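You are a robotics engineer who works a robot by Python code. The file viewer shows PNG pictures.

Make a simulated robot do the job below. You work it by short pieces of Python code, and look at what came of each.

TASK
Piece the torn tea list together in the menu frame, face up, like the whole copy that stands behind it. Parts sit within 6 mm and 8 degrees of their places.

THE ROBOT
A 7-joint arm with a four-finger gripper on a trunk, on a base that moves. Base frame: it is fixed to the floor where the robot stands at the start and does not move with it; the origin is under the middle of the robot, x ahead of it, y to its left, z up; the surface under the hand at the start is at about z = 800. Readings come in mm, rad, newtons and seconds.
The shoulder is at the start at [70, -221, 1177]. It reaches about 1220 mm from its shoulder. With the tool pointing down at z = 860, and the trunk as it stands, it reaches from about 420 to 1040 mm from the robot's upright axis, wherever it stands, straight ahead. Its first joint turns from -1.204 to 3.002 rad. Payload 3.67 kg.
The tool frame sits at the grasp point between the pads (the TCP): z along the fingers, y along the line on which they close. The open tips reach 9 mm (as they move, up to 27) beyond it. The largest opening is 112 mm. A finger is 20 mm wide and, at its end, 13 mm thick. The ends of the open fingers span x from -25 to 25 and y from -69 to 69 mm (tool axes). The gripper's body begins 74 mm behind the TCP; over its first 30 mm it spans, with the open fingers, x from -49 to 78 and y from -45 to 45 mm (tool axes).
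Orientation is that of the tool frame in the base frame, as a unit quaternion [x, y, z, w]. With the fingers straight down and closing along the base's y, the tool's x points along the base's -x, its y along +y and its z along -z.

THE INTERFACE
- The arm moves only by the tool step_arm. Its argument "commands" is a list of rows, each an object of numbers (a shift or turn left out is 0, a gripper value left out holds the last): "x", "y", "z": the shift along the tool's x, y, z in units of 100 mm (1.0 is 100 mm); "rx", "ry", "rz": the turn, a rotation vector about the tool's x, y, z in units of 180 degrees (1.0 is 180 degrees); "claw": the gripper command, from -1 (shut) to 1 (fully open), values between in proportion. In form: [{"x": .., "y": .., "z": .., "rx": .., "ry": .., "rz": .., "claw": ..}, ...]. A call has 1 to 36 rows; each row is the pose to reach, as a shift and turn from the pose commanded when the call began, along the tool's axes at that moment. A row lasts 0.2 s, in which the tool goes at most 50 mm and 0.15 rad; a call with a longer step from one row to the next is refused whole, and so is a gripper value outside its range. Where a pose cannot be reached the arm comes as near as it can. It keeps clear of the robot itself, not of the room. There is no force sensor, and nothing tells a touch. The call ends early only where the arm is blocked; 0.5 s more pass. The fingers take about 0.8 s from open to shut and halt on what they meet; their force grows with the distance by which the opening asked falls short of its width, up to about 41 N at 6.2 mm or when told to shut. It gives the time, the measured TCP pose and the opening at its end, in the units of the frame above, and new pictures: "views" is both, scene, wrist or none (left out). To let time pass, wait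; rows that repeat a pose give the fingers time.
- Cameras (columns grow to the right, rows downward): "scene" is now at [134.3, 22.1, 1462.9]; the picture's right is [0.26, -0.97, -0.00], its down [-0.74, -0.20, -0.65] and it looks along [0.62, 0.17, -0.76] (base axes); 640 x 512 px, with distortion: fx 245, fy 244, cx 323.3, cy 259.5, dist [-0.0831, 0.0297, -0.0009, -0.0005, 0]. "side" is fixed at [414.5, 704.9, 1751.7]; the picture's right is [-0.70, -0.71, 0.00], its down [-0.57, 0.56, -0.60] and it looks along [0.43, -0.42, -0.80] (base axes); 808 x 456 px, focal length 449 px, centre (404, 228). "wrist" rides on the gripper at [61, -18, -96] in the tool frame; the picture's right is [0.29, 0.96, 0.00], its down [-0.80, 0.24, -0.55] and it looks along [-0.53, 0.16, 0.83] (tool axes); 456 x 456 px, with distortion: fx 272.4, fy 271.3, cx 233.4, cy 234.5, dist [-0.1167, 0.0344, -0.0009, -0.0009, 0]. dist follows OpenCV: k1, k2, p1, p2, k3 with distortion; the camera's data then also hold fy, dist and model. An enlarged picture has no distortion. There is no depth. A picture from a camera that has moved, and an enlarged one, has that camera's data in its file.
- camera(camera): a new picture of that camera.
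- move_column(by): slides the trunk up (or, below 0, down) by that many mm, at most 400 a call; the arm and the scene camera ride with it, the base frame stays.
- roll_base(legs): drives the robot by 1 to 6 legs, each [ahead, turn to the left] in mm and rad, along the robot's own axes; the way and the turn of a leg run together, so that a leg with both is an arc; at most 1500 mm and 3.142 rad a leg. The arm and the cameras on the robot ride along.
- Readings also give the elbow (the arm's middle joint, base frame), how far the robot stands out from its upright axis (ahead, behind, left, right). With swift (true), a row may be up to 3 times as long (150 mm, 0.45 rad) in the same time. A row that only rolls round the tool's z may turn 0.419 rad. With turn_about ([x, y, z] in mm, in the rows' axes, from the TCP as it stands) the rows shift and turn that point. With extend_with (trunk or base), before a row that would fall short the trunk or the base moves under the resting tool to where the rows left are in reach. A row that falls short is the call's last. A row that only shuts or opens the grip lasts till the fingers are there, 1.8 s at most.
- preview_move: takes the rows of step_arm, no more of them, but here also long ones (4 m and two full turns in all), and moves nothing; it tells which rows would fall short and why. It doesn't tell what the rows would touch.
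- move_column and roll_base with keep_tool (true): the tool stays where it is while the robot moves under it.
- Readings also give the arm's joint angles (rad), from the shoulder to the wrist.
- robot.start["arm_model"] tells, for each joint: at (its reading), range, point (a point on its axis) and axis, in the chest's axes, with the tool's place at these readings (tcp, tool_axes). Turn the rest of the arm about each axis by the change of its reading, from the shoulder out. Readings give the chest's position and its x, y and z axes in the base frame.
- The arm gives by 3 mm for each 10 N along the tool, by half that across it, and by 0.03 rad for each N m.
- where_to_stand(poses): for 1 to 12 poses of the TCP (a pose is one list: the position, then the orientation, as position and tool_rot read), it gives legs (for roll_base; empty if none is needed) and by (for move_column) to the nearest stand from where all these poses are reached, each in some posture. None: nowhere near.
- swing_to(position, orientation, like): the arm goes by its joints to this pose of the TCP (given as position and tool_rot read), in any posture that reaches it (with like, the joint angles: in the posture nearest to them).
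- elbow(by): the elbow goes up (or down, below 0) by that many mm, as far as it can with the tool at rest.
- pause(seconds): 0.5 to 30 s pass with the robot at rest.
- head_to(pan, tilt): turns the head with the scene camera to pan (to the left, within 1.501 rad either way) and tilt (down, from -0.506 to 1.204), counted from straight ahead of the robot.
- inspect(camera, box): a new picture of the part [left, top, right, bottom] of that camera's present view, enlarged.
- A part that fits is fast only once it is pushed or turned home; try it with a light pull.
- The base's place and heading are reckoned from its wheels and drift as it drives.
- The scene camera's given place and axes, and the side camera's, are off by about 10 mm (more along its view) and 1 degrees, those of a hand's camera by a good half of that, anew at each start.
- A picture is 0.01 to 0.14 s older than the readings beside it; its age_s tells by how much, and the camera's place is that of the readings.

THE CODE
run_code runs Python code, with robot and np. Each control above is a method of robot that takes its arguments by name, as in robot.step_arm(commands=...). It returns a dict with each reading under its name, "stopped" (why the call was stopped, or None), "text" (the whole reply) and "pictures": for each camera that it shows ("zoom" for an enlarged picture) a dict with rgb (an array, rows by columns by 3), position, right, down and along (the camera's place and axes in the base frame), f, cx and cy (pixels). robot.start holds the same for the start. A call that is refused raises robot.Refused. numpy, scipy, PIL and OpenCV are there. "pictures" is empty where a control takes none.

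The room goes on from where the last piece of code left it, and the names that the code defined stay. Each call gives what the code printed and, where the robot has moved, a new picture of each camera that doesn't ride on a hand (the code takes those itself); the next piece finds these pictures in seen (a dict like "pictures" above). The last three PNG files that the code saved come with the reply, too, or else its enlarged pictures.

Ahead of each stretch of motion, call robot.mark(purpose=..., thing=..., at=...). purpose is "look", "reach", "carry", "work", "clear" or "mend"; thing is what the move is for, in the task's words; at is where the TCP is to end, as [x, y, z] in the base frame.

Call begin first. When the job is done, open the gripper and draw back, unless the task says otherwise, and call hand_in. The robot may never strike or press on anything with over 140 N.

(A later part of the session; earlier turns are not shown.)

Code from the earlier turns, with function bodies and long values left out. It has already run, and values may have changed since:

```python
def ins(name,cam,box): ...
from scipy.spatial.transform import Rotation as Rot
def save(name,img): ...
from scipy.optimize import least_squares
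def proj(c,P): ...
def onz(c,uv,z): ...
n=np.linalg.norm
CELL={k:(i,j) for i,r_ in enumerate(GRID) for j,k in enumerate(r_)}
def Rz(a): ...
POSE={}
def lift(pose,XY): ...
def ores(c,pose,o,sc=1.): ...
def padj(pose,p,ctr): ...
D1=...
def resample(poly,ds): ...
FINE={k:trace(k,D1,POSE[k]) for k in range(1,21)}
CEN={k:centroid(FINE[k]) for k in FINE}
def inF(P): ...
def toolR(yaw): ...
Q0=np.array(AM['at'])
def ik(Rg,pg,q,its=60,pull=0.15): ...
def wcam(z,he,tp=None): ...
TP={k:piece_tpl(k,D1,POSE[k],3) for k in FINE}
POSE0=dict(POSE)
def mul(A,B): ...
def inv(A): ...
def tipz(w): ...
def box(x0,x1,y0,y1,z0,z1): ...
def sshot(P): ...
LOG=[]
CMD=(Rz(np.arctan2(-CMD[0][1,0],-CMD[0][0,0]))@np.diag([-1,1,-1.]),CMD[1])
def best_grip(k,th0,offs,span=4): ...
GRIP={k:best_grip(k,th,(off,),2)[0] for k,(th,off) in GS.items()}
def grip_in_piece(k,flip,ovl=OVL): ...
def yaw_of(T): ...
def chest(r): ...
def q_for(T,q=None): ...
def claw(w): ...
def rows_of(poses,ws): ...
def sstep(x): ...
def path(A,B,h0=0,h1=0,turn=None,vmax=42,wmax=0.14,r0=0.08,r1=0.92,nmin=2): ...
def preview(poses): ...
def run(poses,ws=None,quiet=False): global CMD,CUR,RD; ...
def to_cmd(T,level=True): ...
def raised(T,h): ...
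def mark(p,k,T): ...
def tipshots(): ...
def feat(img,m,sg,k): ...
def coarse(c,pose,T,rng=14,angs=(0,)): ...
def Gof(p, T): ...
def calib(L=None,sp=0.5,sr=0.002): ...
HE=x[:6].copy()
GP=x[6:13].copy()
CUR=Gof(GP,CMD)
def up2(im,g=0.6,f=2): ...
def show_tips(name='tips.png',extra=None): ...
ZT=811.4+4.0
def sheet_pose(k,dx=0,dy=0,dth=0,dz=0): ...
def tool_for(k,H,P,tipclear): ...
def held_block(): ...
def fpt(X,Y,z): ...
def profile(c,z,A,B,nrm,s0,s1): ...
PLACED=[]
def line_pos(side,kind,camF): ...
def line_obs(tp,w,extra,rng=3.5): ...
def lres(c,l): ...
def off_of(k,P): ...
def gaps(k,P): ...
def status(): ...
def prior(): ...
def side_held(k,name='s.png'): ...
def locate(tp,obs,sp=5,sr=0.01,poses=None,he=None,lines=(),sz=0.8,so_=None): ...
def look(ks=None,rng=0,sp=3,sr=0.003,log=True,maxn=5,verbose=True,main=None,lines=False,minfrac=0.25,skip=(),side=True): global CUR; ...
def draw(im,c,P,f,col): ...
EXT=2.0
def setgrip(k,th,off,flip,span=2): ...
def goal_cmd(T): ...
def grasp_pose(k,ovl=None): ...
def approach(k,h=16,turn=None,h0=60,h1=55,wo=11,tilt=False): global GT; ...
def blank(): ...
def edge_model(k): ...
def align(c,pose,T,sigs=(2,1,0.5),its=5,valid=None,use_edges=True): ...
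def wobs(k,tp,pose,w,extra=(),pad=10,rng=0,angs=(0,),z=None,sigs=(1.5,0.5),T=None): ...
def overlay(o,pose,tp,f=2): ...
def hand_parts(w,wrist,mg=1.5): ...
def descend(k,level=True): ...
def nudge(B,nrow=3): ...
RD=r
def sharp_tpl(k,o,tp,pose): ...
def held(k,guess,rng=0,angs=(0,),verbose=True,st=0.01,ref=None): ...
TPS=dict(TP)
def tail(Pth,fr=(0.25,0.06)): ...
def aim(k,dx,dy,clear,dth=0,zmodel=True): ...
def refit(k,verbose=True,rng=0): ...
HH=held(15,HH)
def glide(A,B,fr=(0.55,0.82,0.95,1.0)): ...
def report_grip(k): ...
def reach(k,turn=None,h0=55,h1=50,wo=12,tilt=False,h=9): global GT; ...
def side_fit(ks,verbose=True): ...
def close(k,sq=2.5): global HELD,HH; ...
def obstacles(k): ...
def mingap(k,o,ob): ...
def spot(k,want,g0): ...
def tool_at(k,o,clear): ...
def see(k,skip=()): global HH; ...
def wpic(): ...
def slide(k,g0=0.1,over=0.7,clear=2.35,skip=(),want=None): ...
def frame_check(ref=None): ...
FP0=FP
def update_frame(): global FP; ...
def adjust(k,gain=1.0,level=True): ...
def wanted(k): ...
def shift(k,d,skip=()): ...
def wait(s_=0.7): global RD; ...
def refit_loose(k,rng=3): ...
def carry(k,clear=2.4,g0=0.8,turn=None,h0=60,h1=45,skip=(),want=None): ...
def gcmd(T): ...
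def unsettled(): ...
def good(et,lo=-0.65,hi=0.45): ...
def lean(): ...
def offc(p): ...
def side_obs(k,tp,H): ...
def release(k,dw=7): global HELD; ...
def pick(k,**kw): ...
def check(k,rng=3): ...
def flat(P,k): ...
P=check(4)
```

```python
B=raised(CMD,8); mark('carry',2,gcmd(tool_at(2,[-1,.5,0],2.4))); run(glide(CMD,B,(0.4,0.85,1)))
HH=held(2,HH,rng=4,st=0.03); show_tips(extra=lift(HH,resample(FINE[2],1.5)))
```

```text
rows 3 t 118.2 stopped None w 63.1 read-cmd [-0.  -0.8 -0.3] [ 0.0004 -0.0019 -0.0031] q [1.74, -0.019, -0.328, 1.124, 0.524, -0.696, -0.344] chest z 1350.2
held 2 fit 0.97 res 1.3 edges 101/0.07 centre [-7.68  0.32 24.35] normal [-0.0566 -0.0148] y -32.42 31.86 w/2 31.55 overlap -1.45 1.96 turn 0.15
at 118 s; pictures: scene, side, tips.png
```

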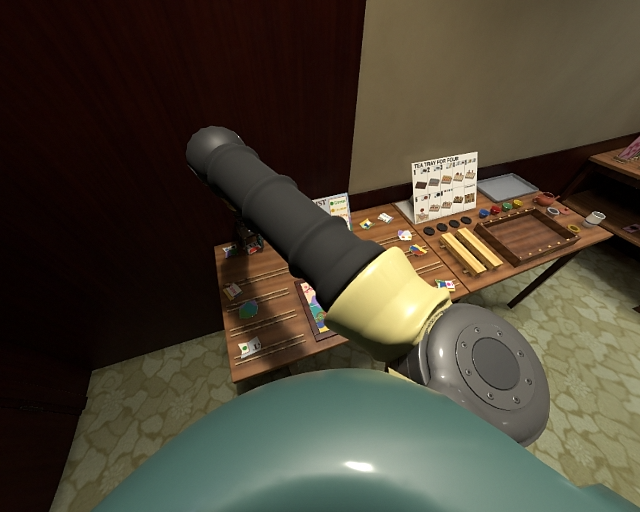

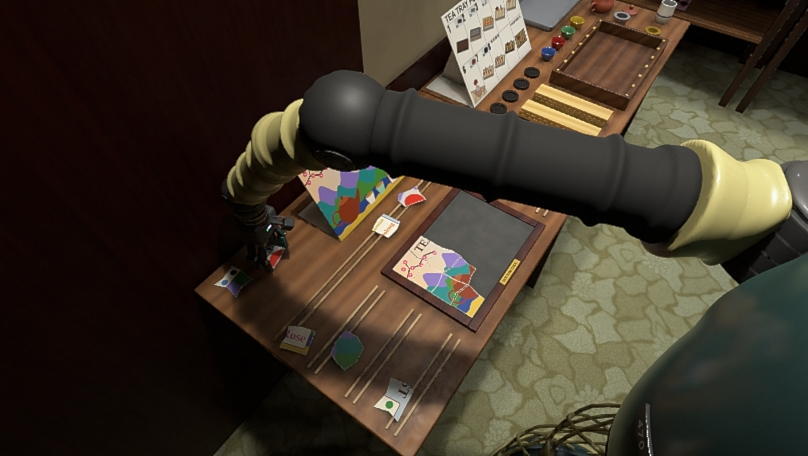

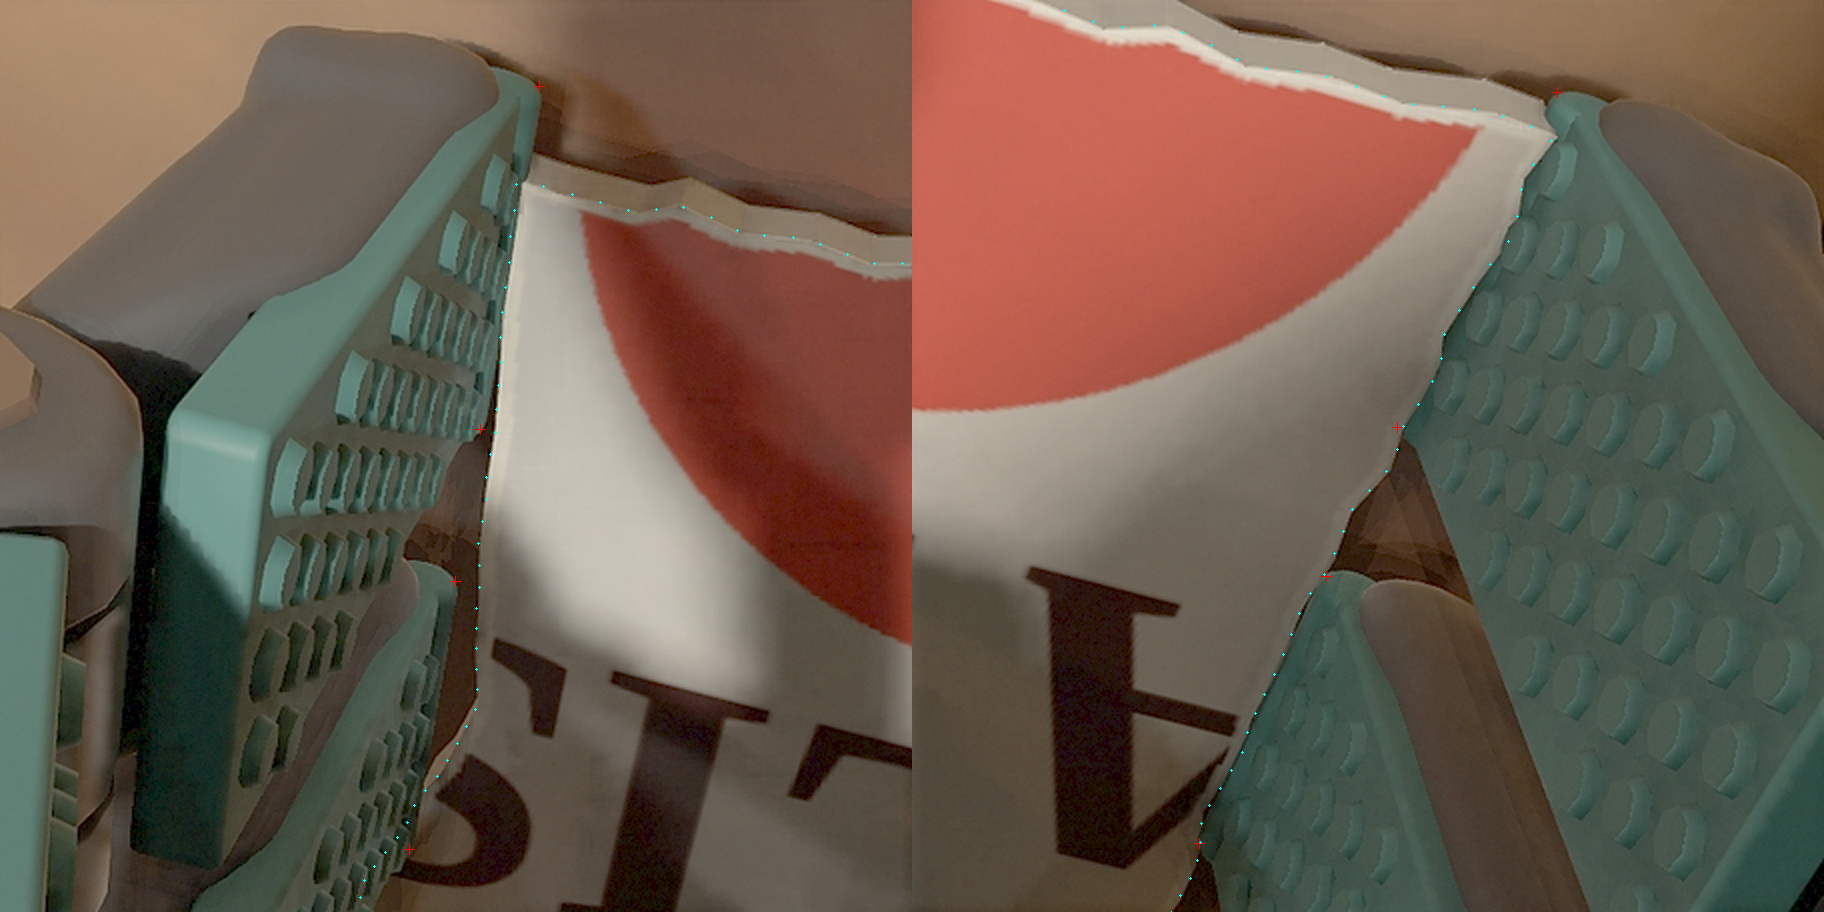

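```python
for off in(6,7,8,9,10,11,12):
    for g in best_grip(2,0,(off,),5): print('th %.1f off %d w %.1f stab %.0f cover %.0f'%(np.degrees(g['th']),g['off'],g['w'],g['stab'],g['cover']),np.round(g['A']),np.round(g['B']))
for off in(-8,-4,0,4,8):
    for g in best_grip(2,90,(off,),5): print('th %.1f off %d w %.1f stab %.0f cover %.0f'%(np.degrees(g['th']),g['off'],g['w'],g['stab'],g['cover']),np.round(g['A']),np.round(g['B']))
```

```text
th -0.8 off 6 w 65.0 stab 2 cover 19 [-25.  21.] [-25. -23.]
th -0.2 off 7 w 64.5 stab 8 cover 18 [-25.  20.] [-25. -17.]
th -0.2 off 8 w 63.8 stab 44 cover 17 [-25.  20.] [-25.  19.]
th -0.2 off 9 w 63.6 stab 43 cover 16 [-25.  19.] [-25.  19.]
th 0.0 off 10 w 63.6 stab 43 cover 15 [-25.  18.] [-25.  21.]
th 0.2 off 11 w 63.6 stab 40 cover 14 [-25.  17.] [-23.  20.]
th 0.8 off 12 w 63.6 stab 11 cover 13 [-25.  16.] [ 5. 19.]
th 90.0 off -8 w 61.3 stab 7 cover 17 [-24.  25.] [-23. -17.]
th 90.0 off -4 w 61.3 stab 18 cover 21 [-25.  25.] [-25.  -7.]
th 90.0 off 0 w 60.9 stab 15 cover 25 [-25.  25.] [-25. -10.]
th 90.0 off 4 w 60.9 stab 11 cover 21 [-25.  25.] [-25. -14.]
th 90.0 off 8 w 60.9 stab 7 cover 17 [-25.  25.] [-22. -18.]
at 118 s; pictures: none, as the robot has not moved
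```

```python
OVL=1.55; setgrip(2,0,10,1,span=1); GT=grasp_pose(2); B=gcmd(GT); A=raised(CMD,-7.3); mark('mend',2,B)
P1=glide(CMD,A,(0.5,0.9,1)); P2=glide(A,B,(0.4,0.8,1,1)); w=GRIP[2]['w']+10
run(P1+[A]+P2,[None]*3+[w]*5); HELD=None; TP[2]=TPS[2]
look(main=2,rng=5,maxn=1); et=report_grip(2)
if good(et,-0.7,0.35): close(2)
else: blank()
```

```text
2 th 0.0 off 10 w 63.6 stab 43 cover 15 [-25.  18.] [-25.  21.] yaw 25 -> 9 rim clearance 109.0 15.9
rows 8 t 120.2 stopped None w 73.5 read-cmd [ 0.4 -0.1 -0.4] [-0.0004  0.0019  0.0051] q [1.73, -0.016, -0.323, 1.119, 0.52, -0.688, -0.351] chest z 1350.2
look [(2, 0.92, 1.0, 1.0)] []
  corr [-0.61 -0.73 -0.3 ] sd [0.09 0.09 0.17] off cmd [-1.13  0.16 -0.3 ] [ 0.0005 -0.0014  0.0293]
  to grip, tool axes [ 0.05  0.07 -0.15] rot [ 0.0005 -0.0002 -0.0293]
  before [-9.97  0.14 22.58] [ 0.0004 -0.0003]
rows 1 t 120.8 stopped None w 63.3 read-cmd [0.8 0.2 1.6] [0.0015 0.0024 0.0051] q [1.73, -0.014, -0.321, 1.121, 0.52, -0.686, -0.353] chest z 1350.2
held 2 fit 0.95 res 0.8 edges 100/0.07 centre [-10.8    0.27  23.05] normal [0.0005 0.0033] y -31.75 31.89 w/2 31.65 overlap 1.4 1.17 turn -1.28
at 121 s; pictures: scene, side, tips.png
```

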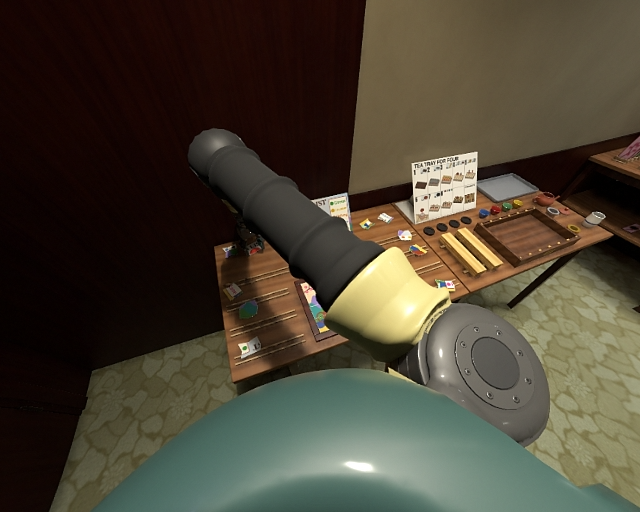

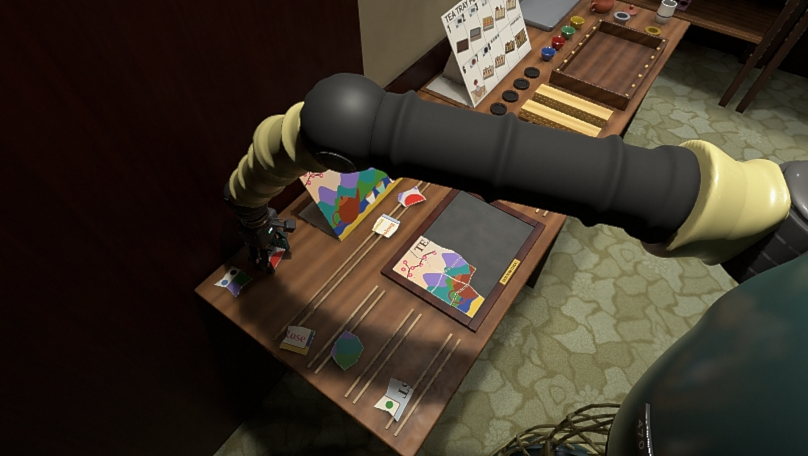

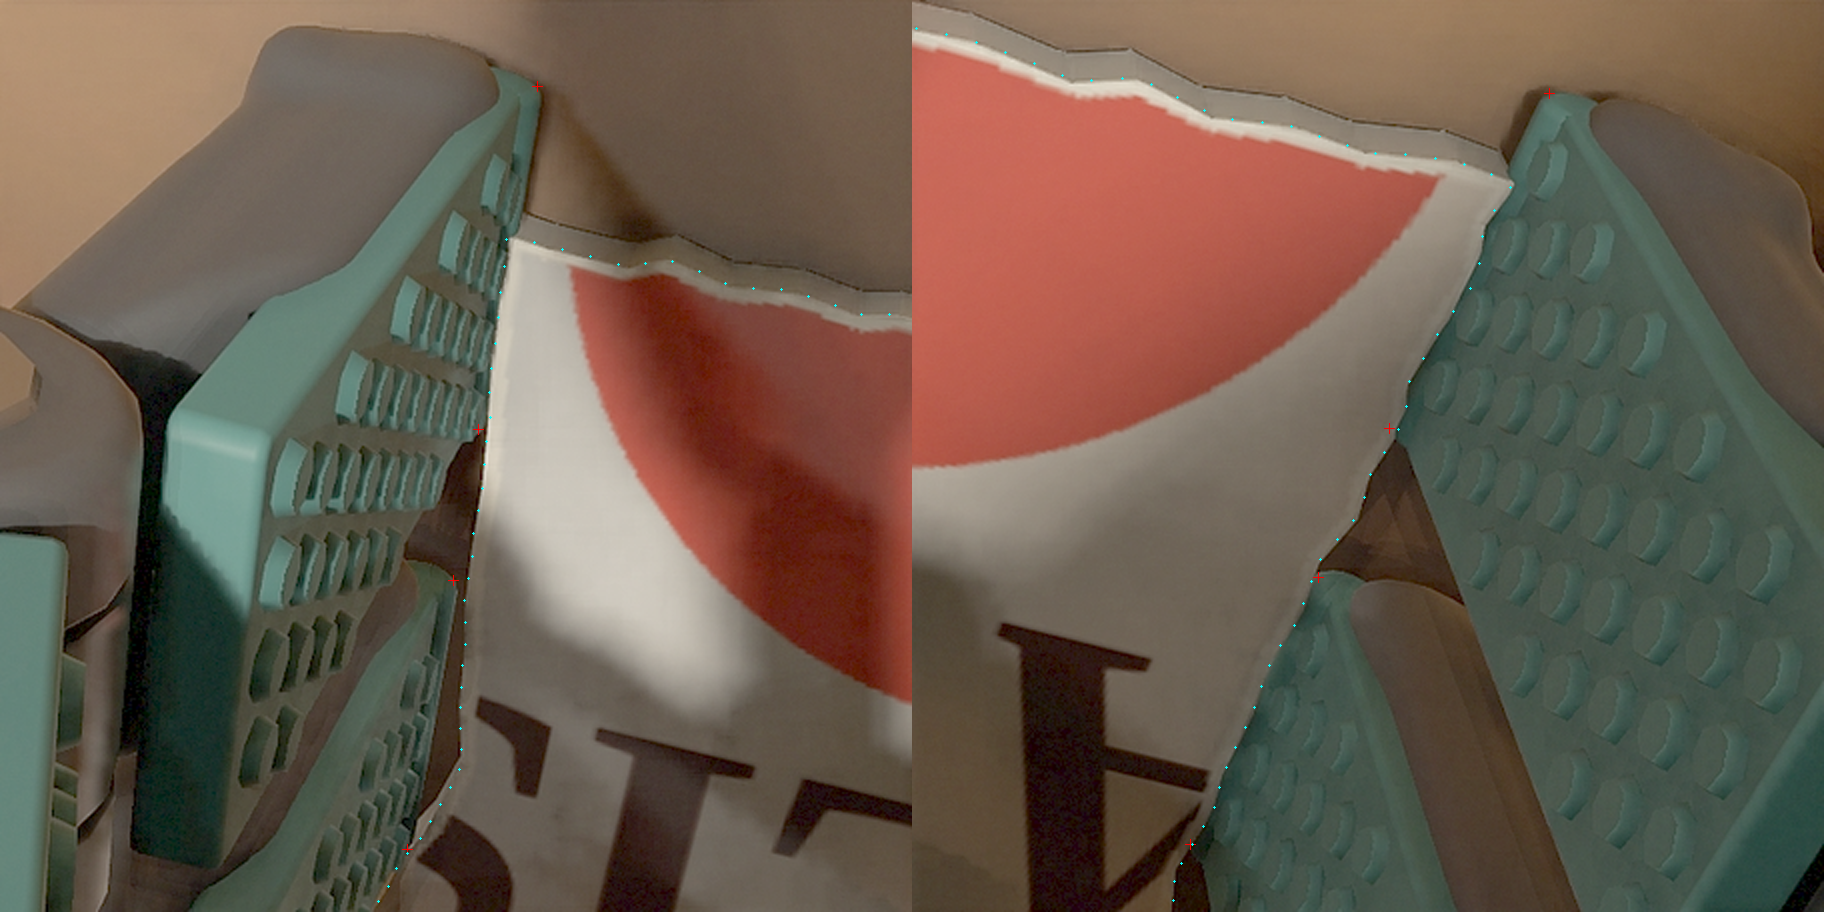

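```python
o=carry(2,g0=0.6); wpic()
```

```text
target [-0.89  0.42  0.03] gap 0.6
rows 19 t 124.9 stopped None w 63.3 read-cmd [-0.4 -0.6 -0.2] [-0.0022  0.0018 -0.0015] q [2.11, 0.536, -0.293, 2.04, 0.492, 0.012, -0.716] chest z 1347.6
held 2 fit 0.94 res 4.5 edges 101/0.07 centre [-10.81   0.39  24.57] normal [-0.0404  0.0022] y -31.62 31.95 w/2 31.65 overlap 0.96 0.75 turn -0.11
  rejected 7 0.11 0.58
  rejected 10 0.02 0.7
  side not usable None
look [(13, 0.99, 0.94, 32.1)] [('Tout', 2, -0.47)]
  corr [-14.91   4.6    7.03] sd [0.27 0.24 0.43] off cmd [-5.77 -2.52  7.03] [-0.0135 -0.0692 -0.0338]
  piece off [ 1.94 -2.95 10.1  -1.85] gaps {'T': 2.98, 3: 2.0, 13: 1.76} tips above faces 7.22 12.05 bottom 4.48 7.81
held 2 fit 0.94 res 1.5 edges 101/0.07 centre [-10.75   0.36  24.47] normal [-0.0433  0.002 ] y -31.66 31.92 w/2 31.65 overlap 1.13 0.93 turn -0.01
  side not usable None
look [(13, 0.99, 0.94, 9.4), (15, 1.0, 0.51, 5.3), (7, 0.99, 0.47, 4.5), (10, 0.99, 0.79, 63.5)] [('Tout', 12, -0.01), ('Tout', 3, 0.03), ('Tin', 2, 0.2)]
  corr [4.18 3.02 0.17] sd [0.06 0.09 0.09] off cmd [-1.59  0.5   0.17] [-0.0015 -0.0029 -0.0014]
  piece off [-1.26  0.08  2.61  0.08] gaps {'T': 1.0, 3: 0.16, 13: 0.63} tips above faces 2.59 2.85 bottom -2.78 -0.07
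at 126 s; pictures: scene, side, w.png
```

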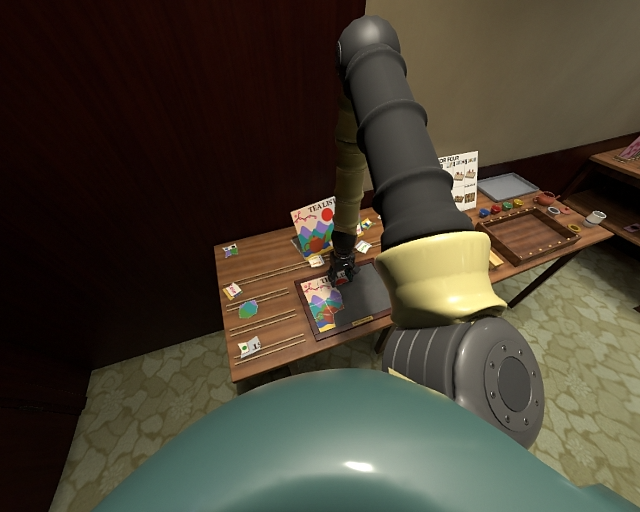

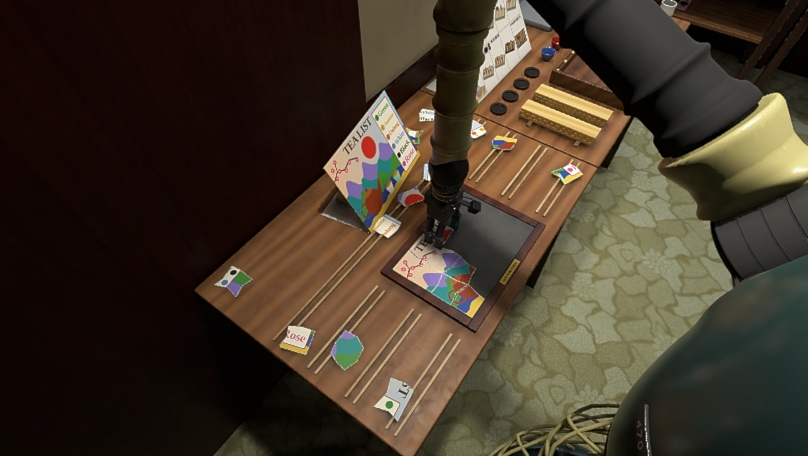

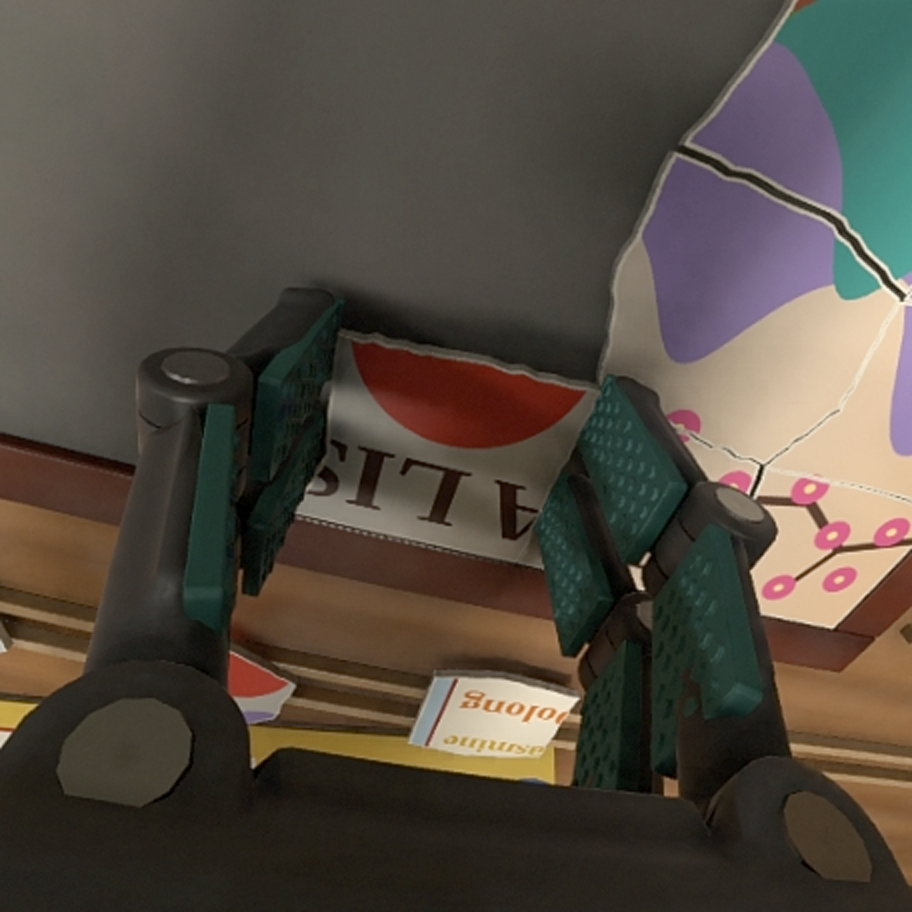

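```python
LOG.pop(); MOVED=(10,11,12,19,20); look(rng=3,lines=True,skip=MOVED); status()
z=ins('cs','side',[290,80,490,250]); save('s.png',up2(z['rgb'],.8))
z2=ins('cc','scene',[275,180,395,280]); save('c.png',up2(z2['rgb'],.8))
```

```text
side not usable None
look [(13, 0.99, 0.94, 9.4), (15, 1.0, 0.54, 3.9), (7, 0.99, 0.47, 2.0)] [('Tout', 12, -0.19), ('Tout', 3, -0.11), ('Tout', 2, 0.09)]
  corr [ 0.16 -0.12  0.18] sd [0.08 0.09 0.09] off cmd [-1.43  0.38  0.18] [-0.0012  0.0007 -0.0008]
  piece off [-1.13  0.13  2.57  0.11] gaps {'T': 0.94, 3: 0.27, 13: 0.76} tips above faces 2.62 2.83 bottom -2.89 -0.03
cs {'f': 1205.3, 'cx': 441.6, 'cy': 397.0, 'rgb': (456, 808, 3)}
cc {'f': 1232.7, 'cx': 259.7, 'cy': 407.6, 'rgb': (512, 640, 3)}
at 126 s; pictures: s.png, c.png
```

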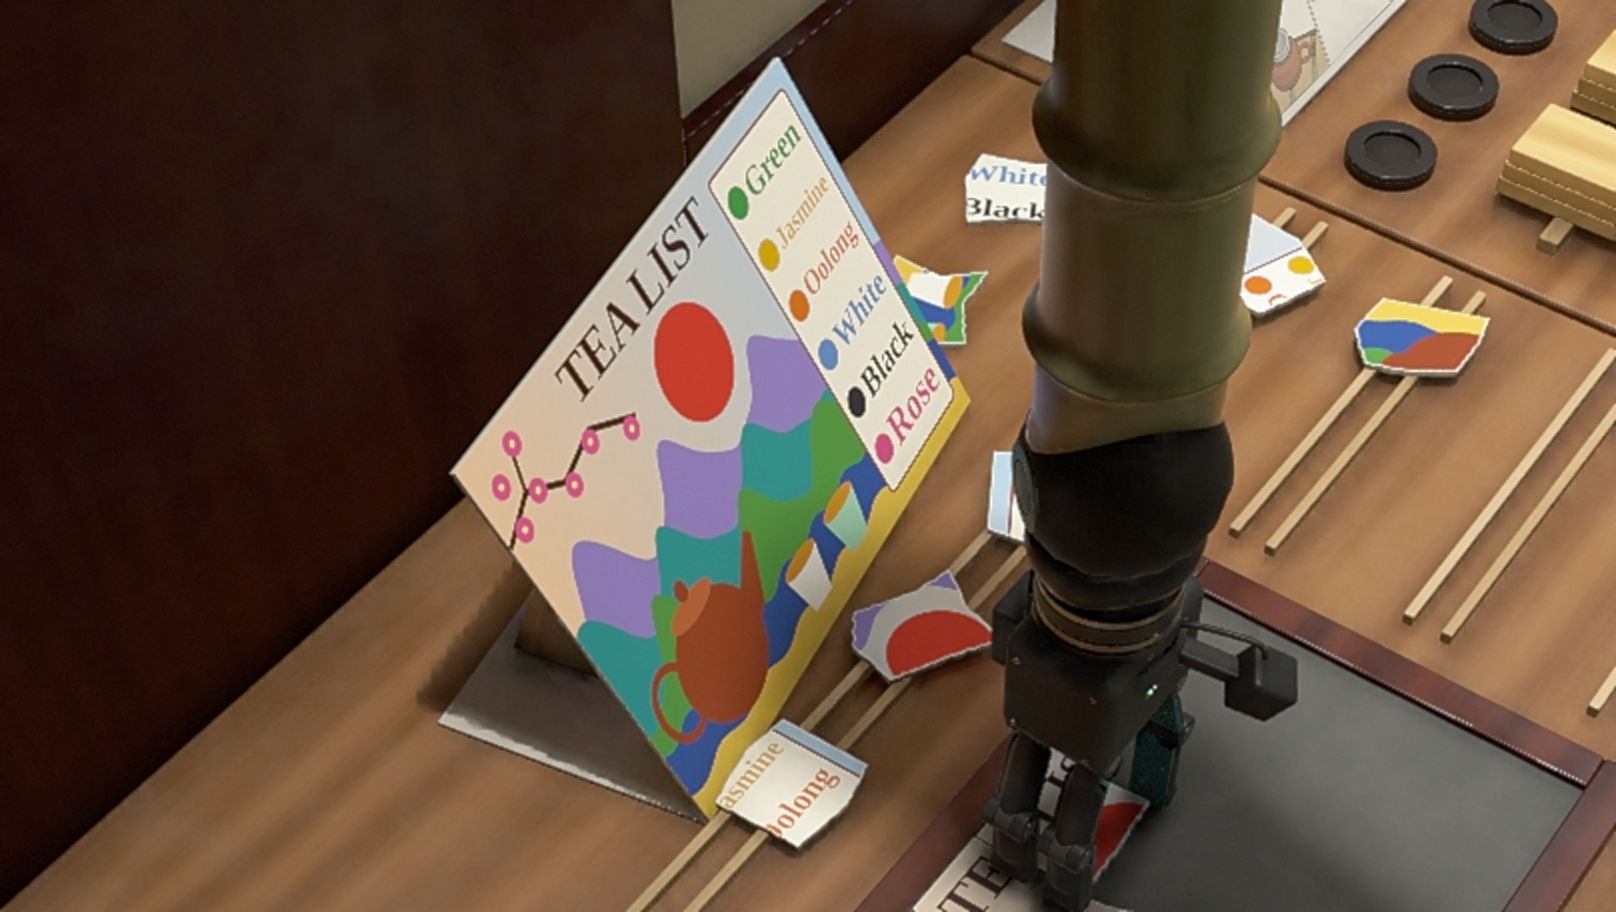

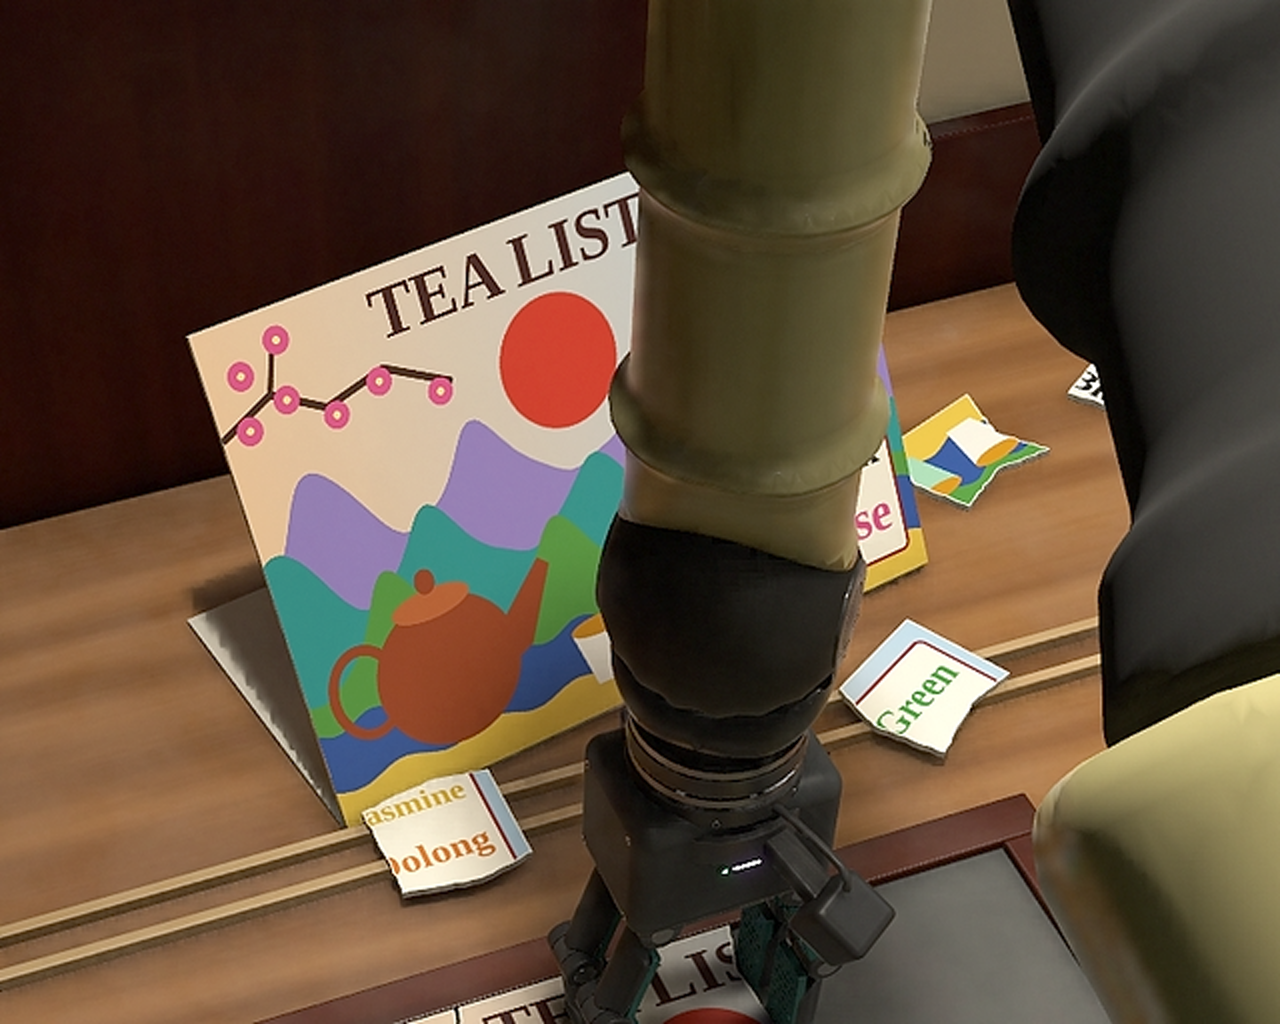

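```python
zc=dict(z); zc.update({k_:D1[k_] for k_ in('position','right','down','along')})
CC=np.array([[-160,112],[160,112],[160,-112],[-160,-112.]]); uvc=np.array([(455,470),(779,57),(969,401),(707,817)])/2-.25
C0=POSE0['copy']; cctr=lift(C0,np.zeros(2))
def copy_pose(p): return padj(C0,np.r_[(FP0[0]@np.r_[p[0],p[1],0]),0,0,np.radians(p[2])],np.zeros(2))
so=least_squares(lambda p:(proj(zc,lift(copy_pose(p),CC))-uvc).ravel(),np.array([60,-20,10.])); print(so.x.round(1),so.fun.round(1)); CP=so.x
print('now',inF(lift(copy_pose(CP),CC)).round()); print('was',inF(lift(C0,CC)).round())
for nm,uv,zz in(('base back-left',(440,721),801.3),('fin foot back',(516,648),801.3),('base front-left',(703,822),800.3)):
    P=onz(zc,np.array(uv)/2-.25,zz); print(nm,inF(P).round(),'in copy axes',inF(mul(C0,inv(copy_pose(CP)))[0]@P+mul(C0,inv(copy_pose(CP)))[1]).round())
_TP=dict(TP)
for j in MOVED: TP.pop(j)
release(2); P=check(2)
for j in MOVED: TP[j]=_TP[j]
```

```text
[ 53.3 -16.9  10.7] [-1.1 -0.1 -0.2 -0.6  0.8 -0.8  0.7  1. ]
now [[-120.  338.  188.]
 [ 195.  398.  188.]
 [ 216.  288.   -6.]
 [ -98.  228.   -6.]]
was [[-165.  385.  188.]
 [ 155.  386.  188.]
 [ 155.  275.   -6.]
 [-165.  274.   -6.]]
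base back-left [-127.  378.  -10.] in copy axes [-165.  426.  -10.]
fin foot back [-68. 378. -10.] in copy axes [-107.  416.  -10.]
base front-left [-99. 231. -11.] in copy axes [-165.  277.  -11.]
rows 1 t 126.5 stopped None w 70.4 read-cmd [-0.1 -0.9 -0.6] [-0.0004  0.004  -0.0015] q [2.108, 0.536, -0.293, 2.039, 0.492, 0.01, -0.716] chest z 1347.6
placed 2 fit 0.97 side None off [-0.65  0.05  0.33  0.18] face z 0.26 0.4 gaps {'T': 0.95, 3: 0.68, 13: 1.12}
at 127 s; pictures: scene, side, w.png
```

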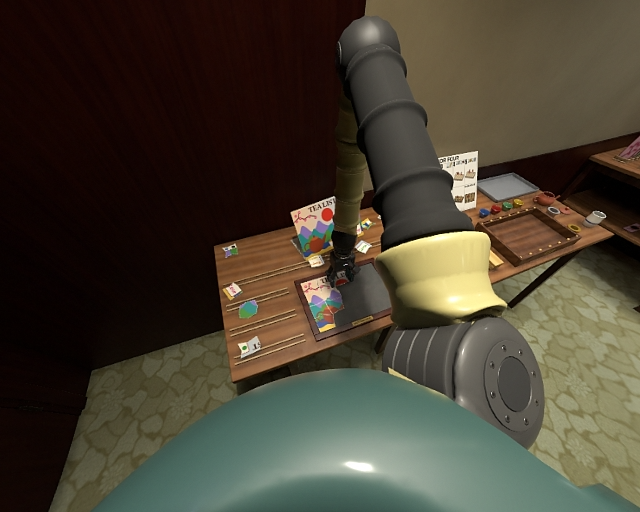

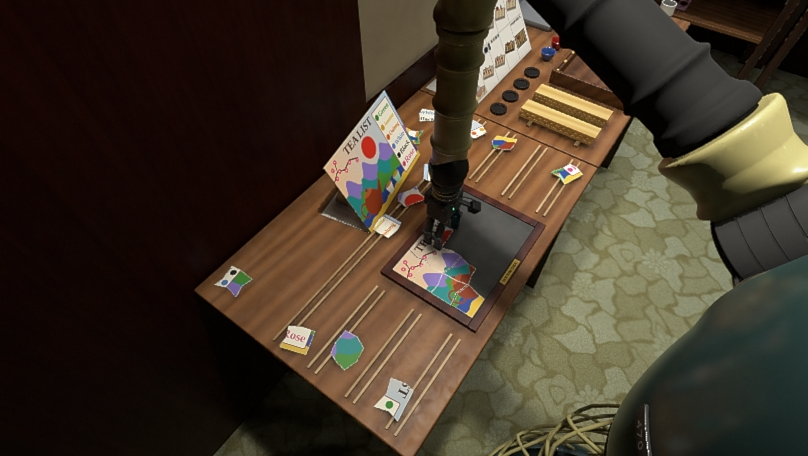

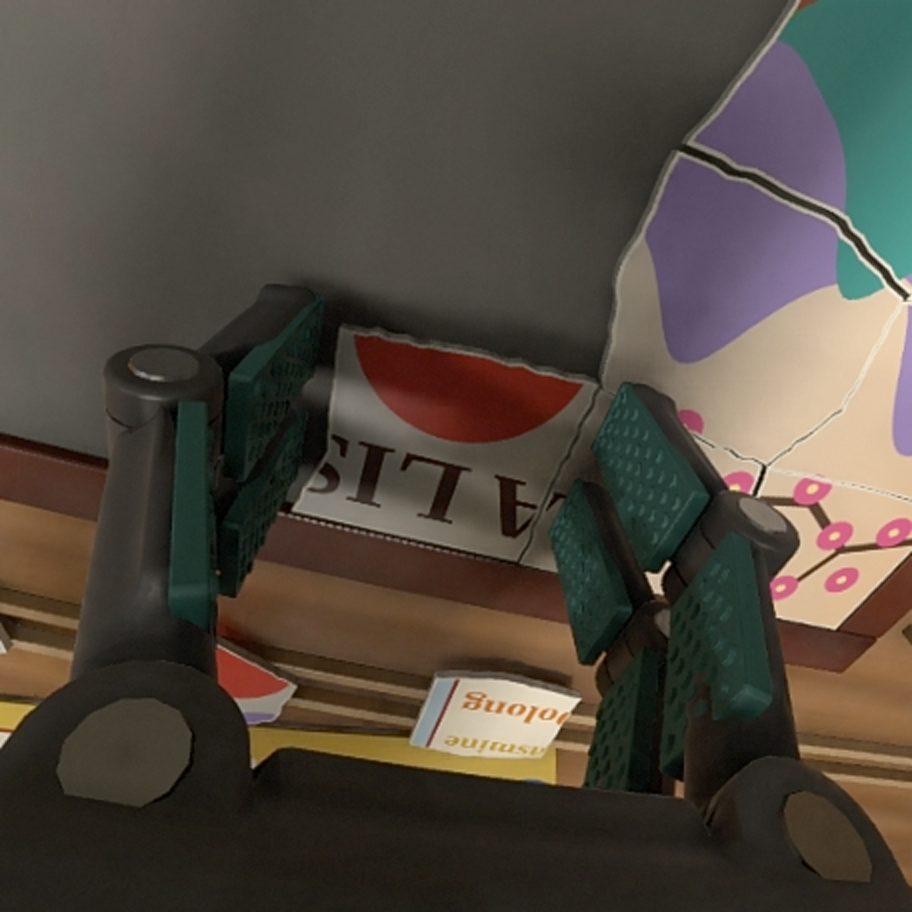

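```python
from scipy.spatial import ConvexHull
def copy_hull(p):
    M=mul(copy_pose(p),inv(C0)); pts=np.array([[x,y,z_] for x in(-166,156) for y,z_ in((272,-12),(274,-5),(385,190),(389,188),(428,-12),(428,-8))],float)
    return ConvexHull(((pts@FP0[0].T+FP0[1])@M[0].T+M[1])).equations
def grid_pts(x0,x1,y0,y1,z0,z1,ds=12):
    g=[np.linspace(a_,b_,max(2,int(np.ceil((b_-a_)/ds))+1)) for a_,b_ in((x0,x1),(y0,y1),(z0,z1))]; return np.stack(np.meshgrid(*g),-1).reshape(-1,3)
def hand_cloud(w,held_=False):
    zt=tipz(w)+2; h=w/2; P=[grid_pts(-49,40,-46,46,-150,-74),grid_pts(45,86,-40,4,-125,-74),grid_pts(-50,50,-50,50,-290,-150,20)]
    for sg in(-1,1): P+=[grid_pts(-25,25,h,h+14,zt-45,zt)*[1,sg,1],grid_pts(-25,25,h,h+22,zt-66,zt-42)*[1,sg,1],grid_pts(-25,25,15,max(40,h+10),-76,zt-64)*[1,sg,1]]
    if held_: P.append(lift(HH,FINE[HELD])+[0,0,4])
    return np.vstack(P)
def clearance(Pth,w,skipcopy=False):
    C_=hand_cloud(w,HELD is not None); eq=copy_hull(CP); T=[CMD]+list(Pth); best={'copy':1e9,'wall':1e9,'card':1e9}
    for A,B in zip(T[:-1],T[1:]):
        for f in(.33,.67,1):
            t=Gof(GP,glide(A,B,(f,))[0]); P=C_@t[0].T+t[1]; Fq=(P-FP0[1])@FP0[0]
            best['copy']=min(best['copy'],(P@eq[:,:3].T+eq[:,3]).max(1).min()); best['wall']=min(best['wall'],480-Fq[:,1].max())
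            m=Fq[:,1]>240
            if m.any(): best['card']=min(best['card'],500-Fq[m,0].max())
    if skipcopy: best.pop('copy')
    return {k:round(float(v)) for k,v in best.items()}
def tip_clear(k,fl,ovl,w):
    T=mul(POSE[k],grip_in_piece(k,fl,ovl)); P=np.vstack([box(-24,24,w/2+2,w/2+11,tipz(w)+EXT,tipz(w)+EXT)*[1,sg,1] for sg in(-1,1)]); return ((P@T[0].T+T[1])[:,2].min()-799.3).round(2)
for k,opts in((9,[(177,0),(177,-3),(177,3),(177,-5)]),(6,[(161,4),(161,0),(161,-4),(161,8),(104,0),(5,0)]),(5,[(90,4),(90,8),(90,0),(90,-4),(0.5,0)])):
    for th,off in opts:
        setgrip(k,th,off,0,span=3); print('     table clearance open/closed',tip_clear(k,0,1.5,GRIP[k]['w']+12),tip_clear(k,0,1.5,GRIP[k]['w']))
tg=[inF(lift(POSE[k],CEN[k]))[:2] for k in(1,20,6,18,5,14)]+[CEN[k] for k in(16,19,5)]
res_=[]
for X in(-270,-230,-190):
  for Y in(-550,-520,-490):
    for hd in(-5,0,5,10):
      for dz in(110,170):
        Rb=Rz(np.radians(90+hd)); out=[]; ym=0
        for p in tg:
            pg=Rb.T@(np.r_[p,25]-[X,Y,1177+dz-811]); q,e,m=ik(toolR(0),pg,Q0,its=30); out.append(m.min()-e/100); ym=min(ym,pg[1])
        if ym>-730: res_.append((float(round(min(out),2)),X,Y,hd,dz,round(ym),np.round(out,2)))
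res_.sort(key=lambda r:-r[0])
for r in res_[:10]: print(r)
```

```text
9 th 177.0 off 0 w 71.7 stab 20 cover 25 [5. 7.] [-25.  25.] yaw -166 -> 6 rim clearance 45.1 0.3
     table clearance open/closed 4.26 1.52
9 th 178.2 off -3 w 72.0 stab 20 cover 22 [5. 7.] [-25.  25.] yaw -165 -> 8 rim clearance 46.0 4.4
     table clearance open/closed 3.61 0.87
9 th 175.8 off 3 w 71.9 stab 20 cover 22 [-7. -5.] [-25.  25.] yaw -168 -> 5 rim clearance 44.2 -3.8
     table clearance open/closed 4.94 2.16
9 th 179.0 off -5 w 71.8 stab 20 cover 20 [ 5. 10.] [-25.  25.] yaw -164 -> 8 rim clearance 46.4 7.1
     table clearance open/closed 3.18 0.46
6 th 161.0 off 4 w 67.1 stab 25 cover 15 [-15.  10.] [-19.  11.] yaw -13 -> -10 rim clearance 105.5 47.5
     table clearance open/closed 2.38 0.2
6 th 160.5 off 0 w 67.3 stab 10 cover 15 [ 5. 13.] [-15.  15.] yaw -13 -> -10 rim clearance 103.8 43.4
     table clearance open/closed 1.77 -0.41
6 th 160.5 off -4 w 67.4 stab 14 cover 15 [ 5. 17.] [-11.  19.] yaw -13 -> -10 rim clearance 102.4 39.7
     table clearance open/closed 1.2 -0.98
6 th 161.2 off 8 w 67.4 stab 21 cover 15 [-14.   6.] [-23.   7.] yaw -12 -> -9 rim clearance 104.7 51.5
     table clearance open/closed 3.0 0.8
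6 th 104.2 off 0 w 61.4 stab 21 cover 14 [-11.   7.] [-14.  20.] yaw -69 -> -66 rim clearance 123.5 31.9
     table clearance open/closed -0.34 -1.57
6 th 2.0 off 0 w 72.8 stab -22 cover 7 [-7. -5.] [17. 24.] yaw -171 -> -169 rim clearance 105.4 56.7
     table clearance open/closed 4.72 1.82
5 th 90.0 off 4 w 57.0 stab 35 cover 21 [-10.  15.] [-25.  25.] yaw -149 -> -81 rim clearance 1.3 -15.3
     table clearance open/closed 1.57 0.0
5 th 89.8 off 8 w 57.1 stab 35 cover 17 [-14.  11.] [-25.  21.] yaw -150 -> -81 rim clearance -2.9 -15.4
     table clearance open/closed 1.1 -0.48
5 th 90.0 off 0 w 57.1 stab 31 cover 25 [-6. 19.] [-25.  25.] yaw -149 -> -81 rim clearance 5.3 -15.3
     table clearance open/closed 2.08 0.5
5 th 90.0 off -4 w 57.1 stab 20 cover 21 [ 5. 23.] [-25.  25.] yaw -149 -> -81 rim clearance 9.3 -15.3
     table clearance open/closed 2.58 1.0
5 th 0.2 off 0 w 61.2 stab 47 cover 25 [-25.  25.] [-23.  25.] yaw 120 -> -170 rim clearance -14.9 3.3
     table clearance open/closed 0.62 -0.76
(0.02, -190, -550, 10, 110, -725, array([0.13, 0.93, 0.02, 0.4 , 0.11, 0.9 , 0.11, 0.1 , 0.13]))
(-0.01, -230, -550, 5, 110, -695, array([ 0.09,  0.77, -0.01,  0.48,  0.09,  0.95,  0.14,  0.13,  0.19]))
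(-0.02, -190, -550, 5, 110, -655, array([ 0.04,  0.83, -0.02,  0.42,  0.09,  0.9 ,  0.15,  0.13,  0.16]))
(-0.06, -190, -520, 10, 110, -719, array([ 0.14,  0.94, -0.06,  0.36,  0.09,  0.86,  0.06,  0.04,  0.08]))
(-0.07, -270, -550, 0, 110, -671, array([ 0.06,  0.55, -0.07,  0.57,  0.08,  0.89,  0.17,  0.17,  0.25]))
(-0.08, -190, -550, 10, 170, -725, array([ 0.11,  0.85, -0.08,  0.47,  0.08,  1.02,  0.19,  0.18,  0.21]))
(-0.1, -230, -550, 0, 110, -631, array([-0.09,  0.68, -0.1 ,  0.5 ,  0.08,  0.84,  0.18,  0.17,  0.22]))
(-0.14, -230, -520, 5, 110, -692, array([ 0.12,  0.88, -0.14,  0.44,  0.07,  0.92,  0.08,  0.08,  0.13]))
(-0.16, -270, -490, 5, 110, -730, array([ 0.16,  0.94, -0.16,  0.47,  0.05,  0.9 ,  0.02,  0.03,  0.12]))
(-0.18, -230, -550, 5, 170, -695, array([ 0.07,  0.67, -0.18,  0.55,  0.07,  0.97,  0.21,  0.21,  0.26]))
at 127 s; pictures: none, as the robot has not moved
```

```python
from scipy.interpolate import CubicSpline
def ftool(X,Y,ztip,yawF,w):
    """upright tool pose from frame coordinates (start position of the frame)"""
    return (toolR(np.radians(9.5+yawF)),FP0[1]+FP0[0]@np.array([X,Y,ztip+tipz(w)]))
def via(pts,yaw1,vmax=35,wmax=0.14,r0=.08,r1=.92,R1=None):
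    """flowing path from the commanded pose through points to the last one"""
    P=np.vstack([CMD[1]]+list(pts)); s_=np.r_[0,np.cumsum(n(np.diff(P,axis=0),axis=1)**.6)]; cs=CubicSpline(s_/s_[-1],P,bc_type='natural')
    u=np.linspace(0,1,401); Q=cs(u); L=np.r_[0,np.cumsum(n(np.diff(Q,axis=0),axis=1))]; dy=yaw1; f=sstep((L/L[-1]-r0)/(r1-r0))
    tl=np.zeros(3) if R1 is None else Rot.from_matrix((Rz(dy)@CMD[0]).T@R1).as_rotvec()
    cost=np.r_[0,np.cumsum(np.maximum(np.diff(L)/vmax,np.abs(np.diff(f))*np.hypot(dy,n(tl))/wmax))+1e-9]; Lt=cost[-1]; ramp=min(2.5,np.sqrt(2.5*Lt)); N=int(np.ceil(Lt+ramp))
    t=np.linspace(0,N,2001); v=np.minimum(1,np.minimum(t,N-t)/min(ramp+1e-3,N/2)); sL=np.cumsum(v); sL=sL/sL[-1]*Lt; ui=np.interp(np.interp(np.arange(1,N+1),t,sL),cost,u); ui[-1]=1
    return [(Rz(dy*np.interp(x,u,f))@CMD[0]@Rot.from_rotvec(tl*np.interp(x,u,f)).as_matrix(),cs(x)) for x in ui]
def wrap(a): return (a+np.pi)%(2*np.pi)-np.pi
WP=20.; S0=gcmd(ftool(214+23+9,290,13,10.7,WP))
pts=[CMD[1]+[0,0,18]+FP0[0]@[4,2,0],gcmd(ftool(150,150,45,5,WP))[1],gcmd(ftool(252,240,28,10,WP))[1],S0[1]]
Pth=via(pts,wrap(yaw_of(S0)-yaw_of(CMD)),vmax=30); print(len(Pth),preview(Pth),clearance(Pth,WP),clearance(Pth[:6],70))
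print(np.array([inF(p[1]) for p in Pth]).round())
```

```text
16 every row is in reach {'copy': 6, 'wall': 130, 'card': 192} {'copy': 119, 'wall': 303, 'card': 1000000000}
[[ -7.  77.  35.]
 [ -0.  81.  50.]
 [ 22.  91.  61.]
 [ 47. 103.  66.]
 [ 73. 116.  69.]
 [ 98. 129.  70.]
 [123. 143.  71.]
 [148. 157.  70.]
 [173. 171.  69.]
 [196. 187.  67.]
 [219. 205.  64.]
 [238. 225.  59.]
 [250. 250.  53.]
 [249. 276.  45.]
 [245. 292.  40.]
 [243. 297.  39.]]
at 127 s; pictures: scene, side
```

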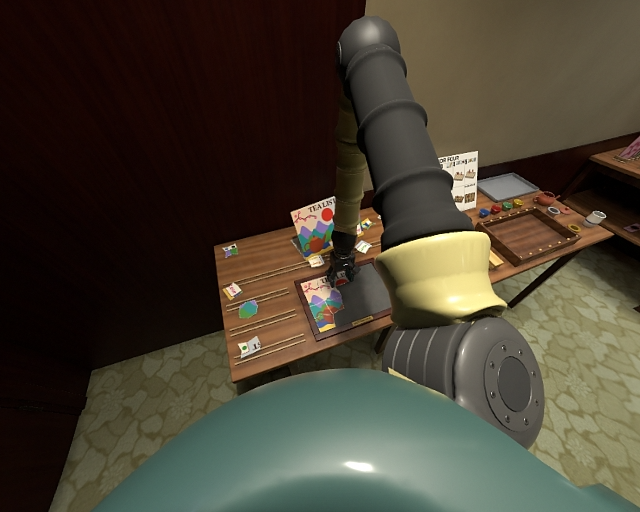

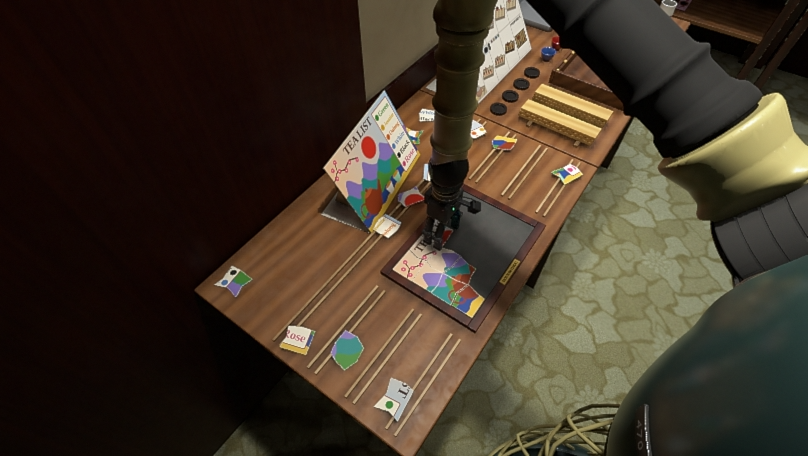

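```python
import inspect as _i
n=np.linalg.norm
r=robot.camera(camera='side'); im=r['pictures']['side']['rgb']; save('a.png',up2(im) if True else im)
print(C0, CC)
C=copy_pose(CP); Pc=lift(C,CC); print(Pc, inF(Pc) if callable(inF) else None)
z=sshot(Pc); print(z.keys()); 
print(clearance(Pth,WP)); print([np.round((p[1]-FP0[1])@FP0[0]) for p in [Gof(GP,q) for q in Pth]])
import cv2
I=np.ascontiguousarray(z['rgb']).copy()
for u in proj(z,Pc): cv2.circle(I,tuple(int(round(x)) for x in u),4,(255,0,0),1)
for u in proj(z,lift(C0,CC)): cv2.circle(I,tuple(int(round(x)) for x in u),4,(0,255,0),1)
save('b.png',I)
```

```text
(array([[ 0.16806273,  0.49200442, -0.85421693],
       [-0.98577585,  0.08470954, -0.145156  ],
       [ 0.00094293,  0.86646174,  0.49924259]]), array([1082.23819918,  202.90854255,  902.14863316])) [[-160.  112.]
 [ 160.  112.]
 [ 160. -112.]
 [-160. -112.]]
[[1070.96482899  317.08389059  999.04147957]
 [1182.51406659   17.15610504  999.34321637]
 [1077.76206186  -21.99855201  805.25578675]
 [ 966.21282425  277.92923354  804.95404995]] [[-119.56025728  337.70128377  187.64147957]
 [ 194.6619667   398.23476961  187.94321637]
 [ 215.99631773  288.45810938   -6.14421325]
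 [ -98.22590625  227.92462354   -6.44595005]]
dict_keys(['position', 'right', 'down', 'along', 'f', 'cx', 'cy', 'age_s', 'rgb'])
{'copy': 6, 'wall': 130, 'card': 192}
[array([-5., 73., 37.]), array([ 2., 76., 52.]), array([24., 87., 62.]), array([49., 99., 68.]), array([ 75., 111.,  70.]), array([100., 124.,  72.]), array([126., 138.,  72.]), array([151., 151.,  72.]), array([175., 166.,  71.]), array([199., 182.,  69.]), array([221., 199.,  65.]), array([241., 220.,  61.]), array([253., 244.,  54.]), array([252., 270.,  46.]), array([248., 286.,  42.]), array([246., 291.,  40.])]
at 127 s; pictures: a.png, b.png
```

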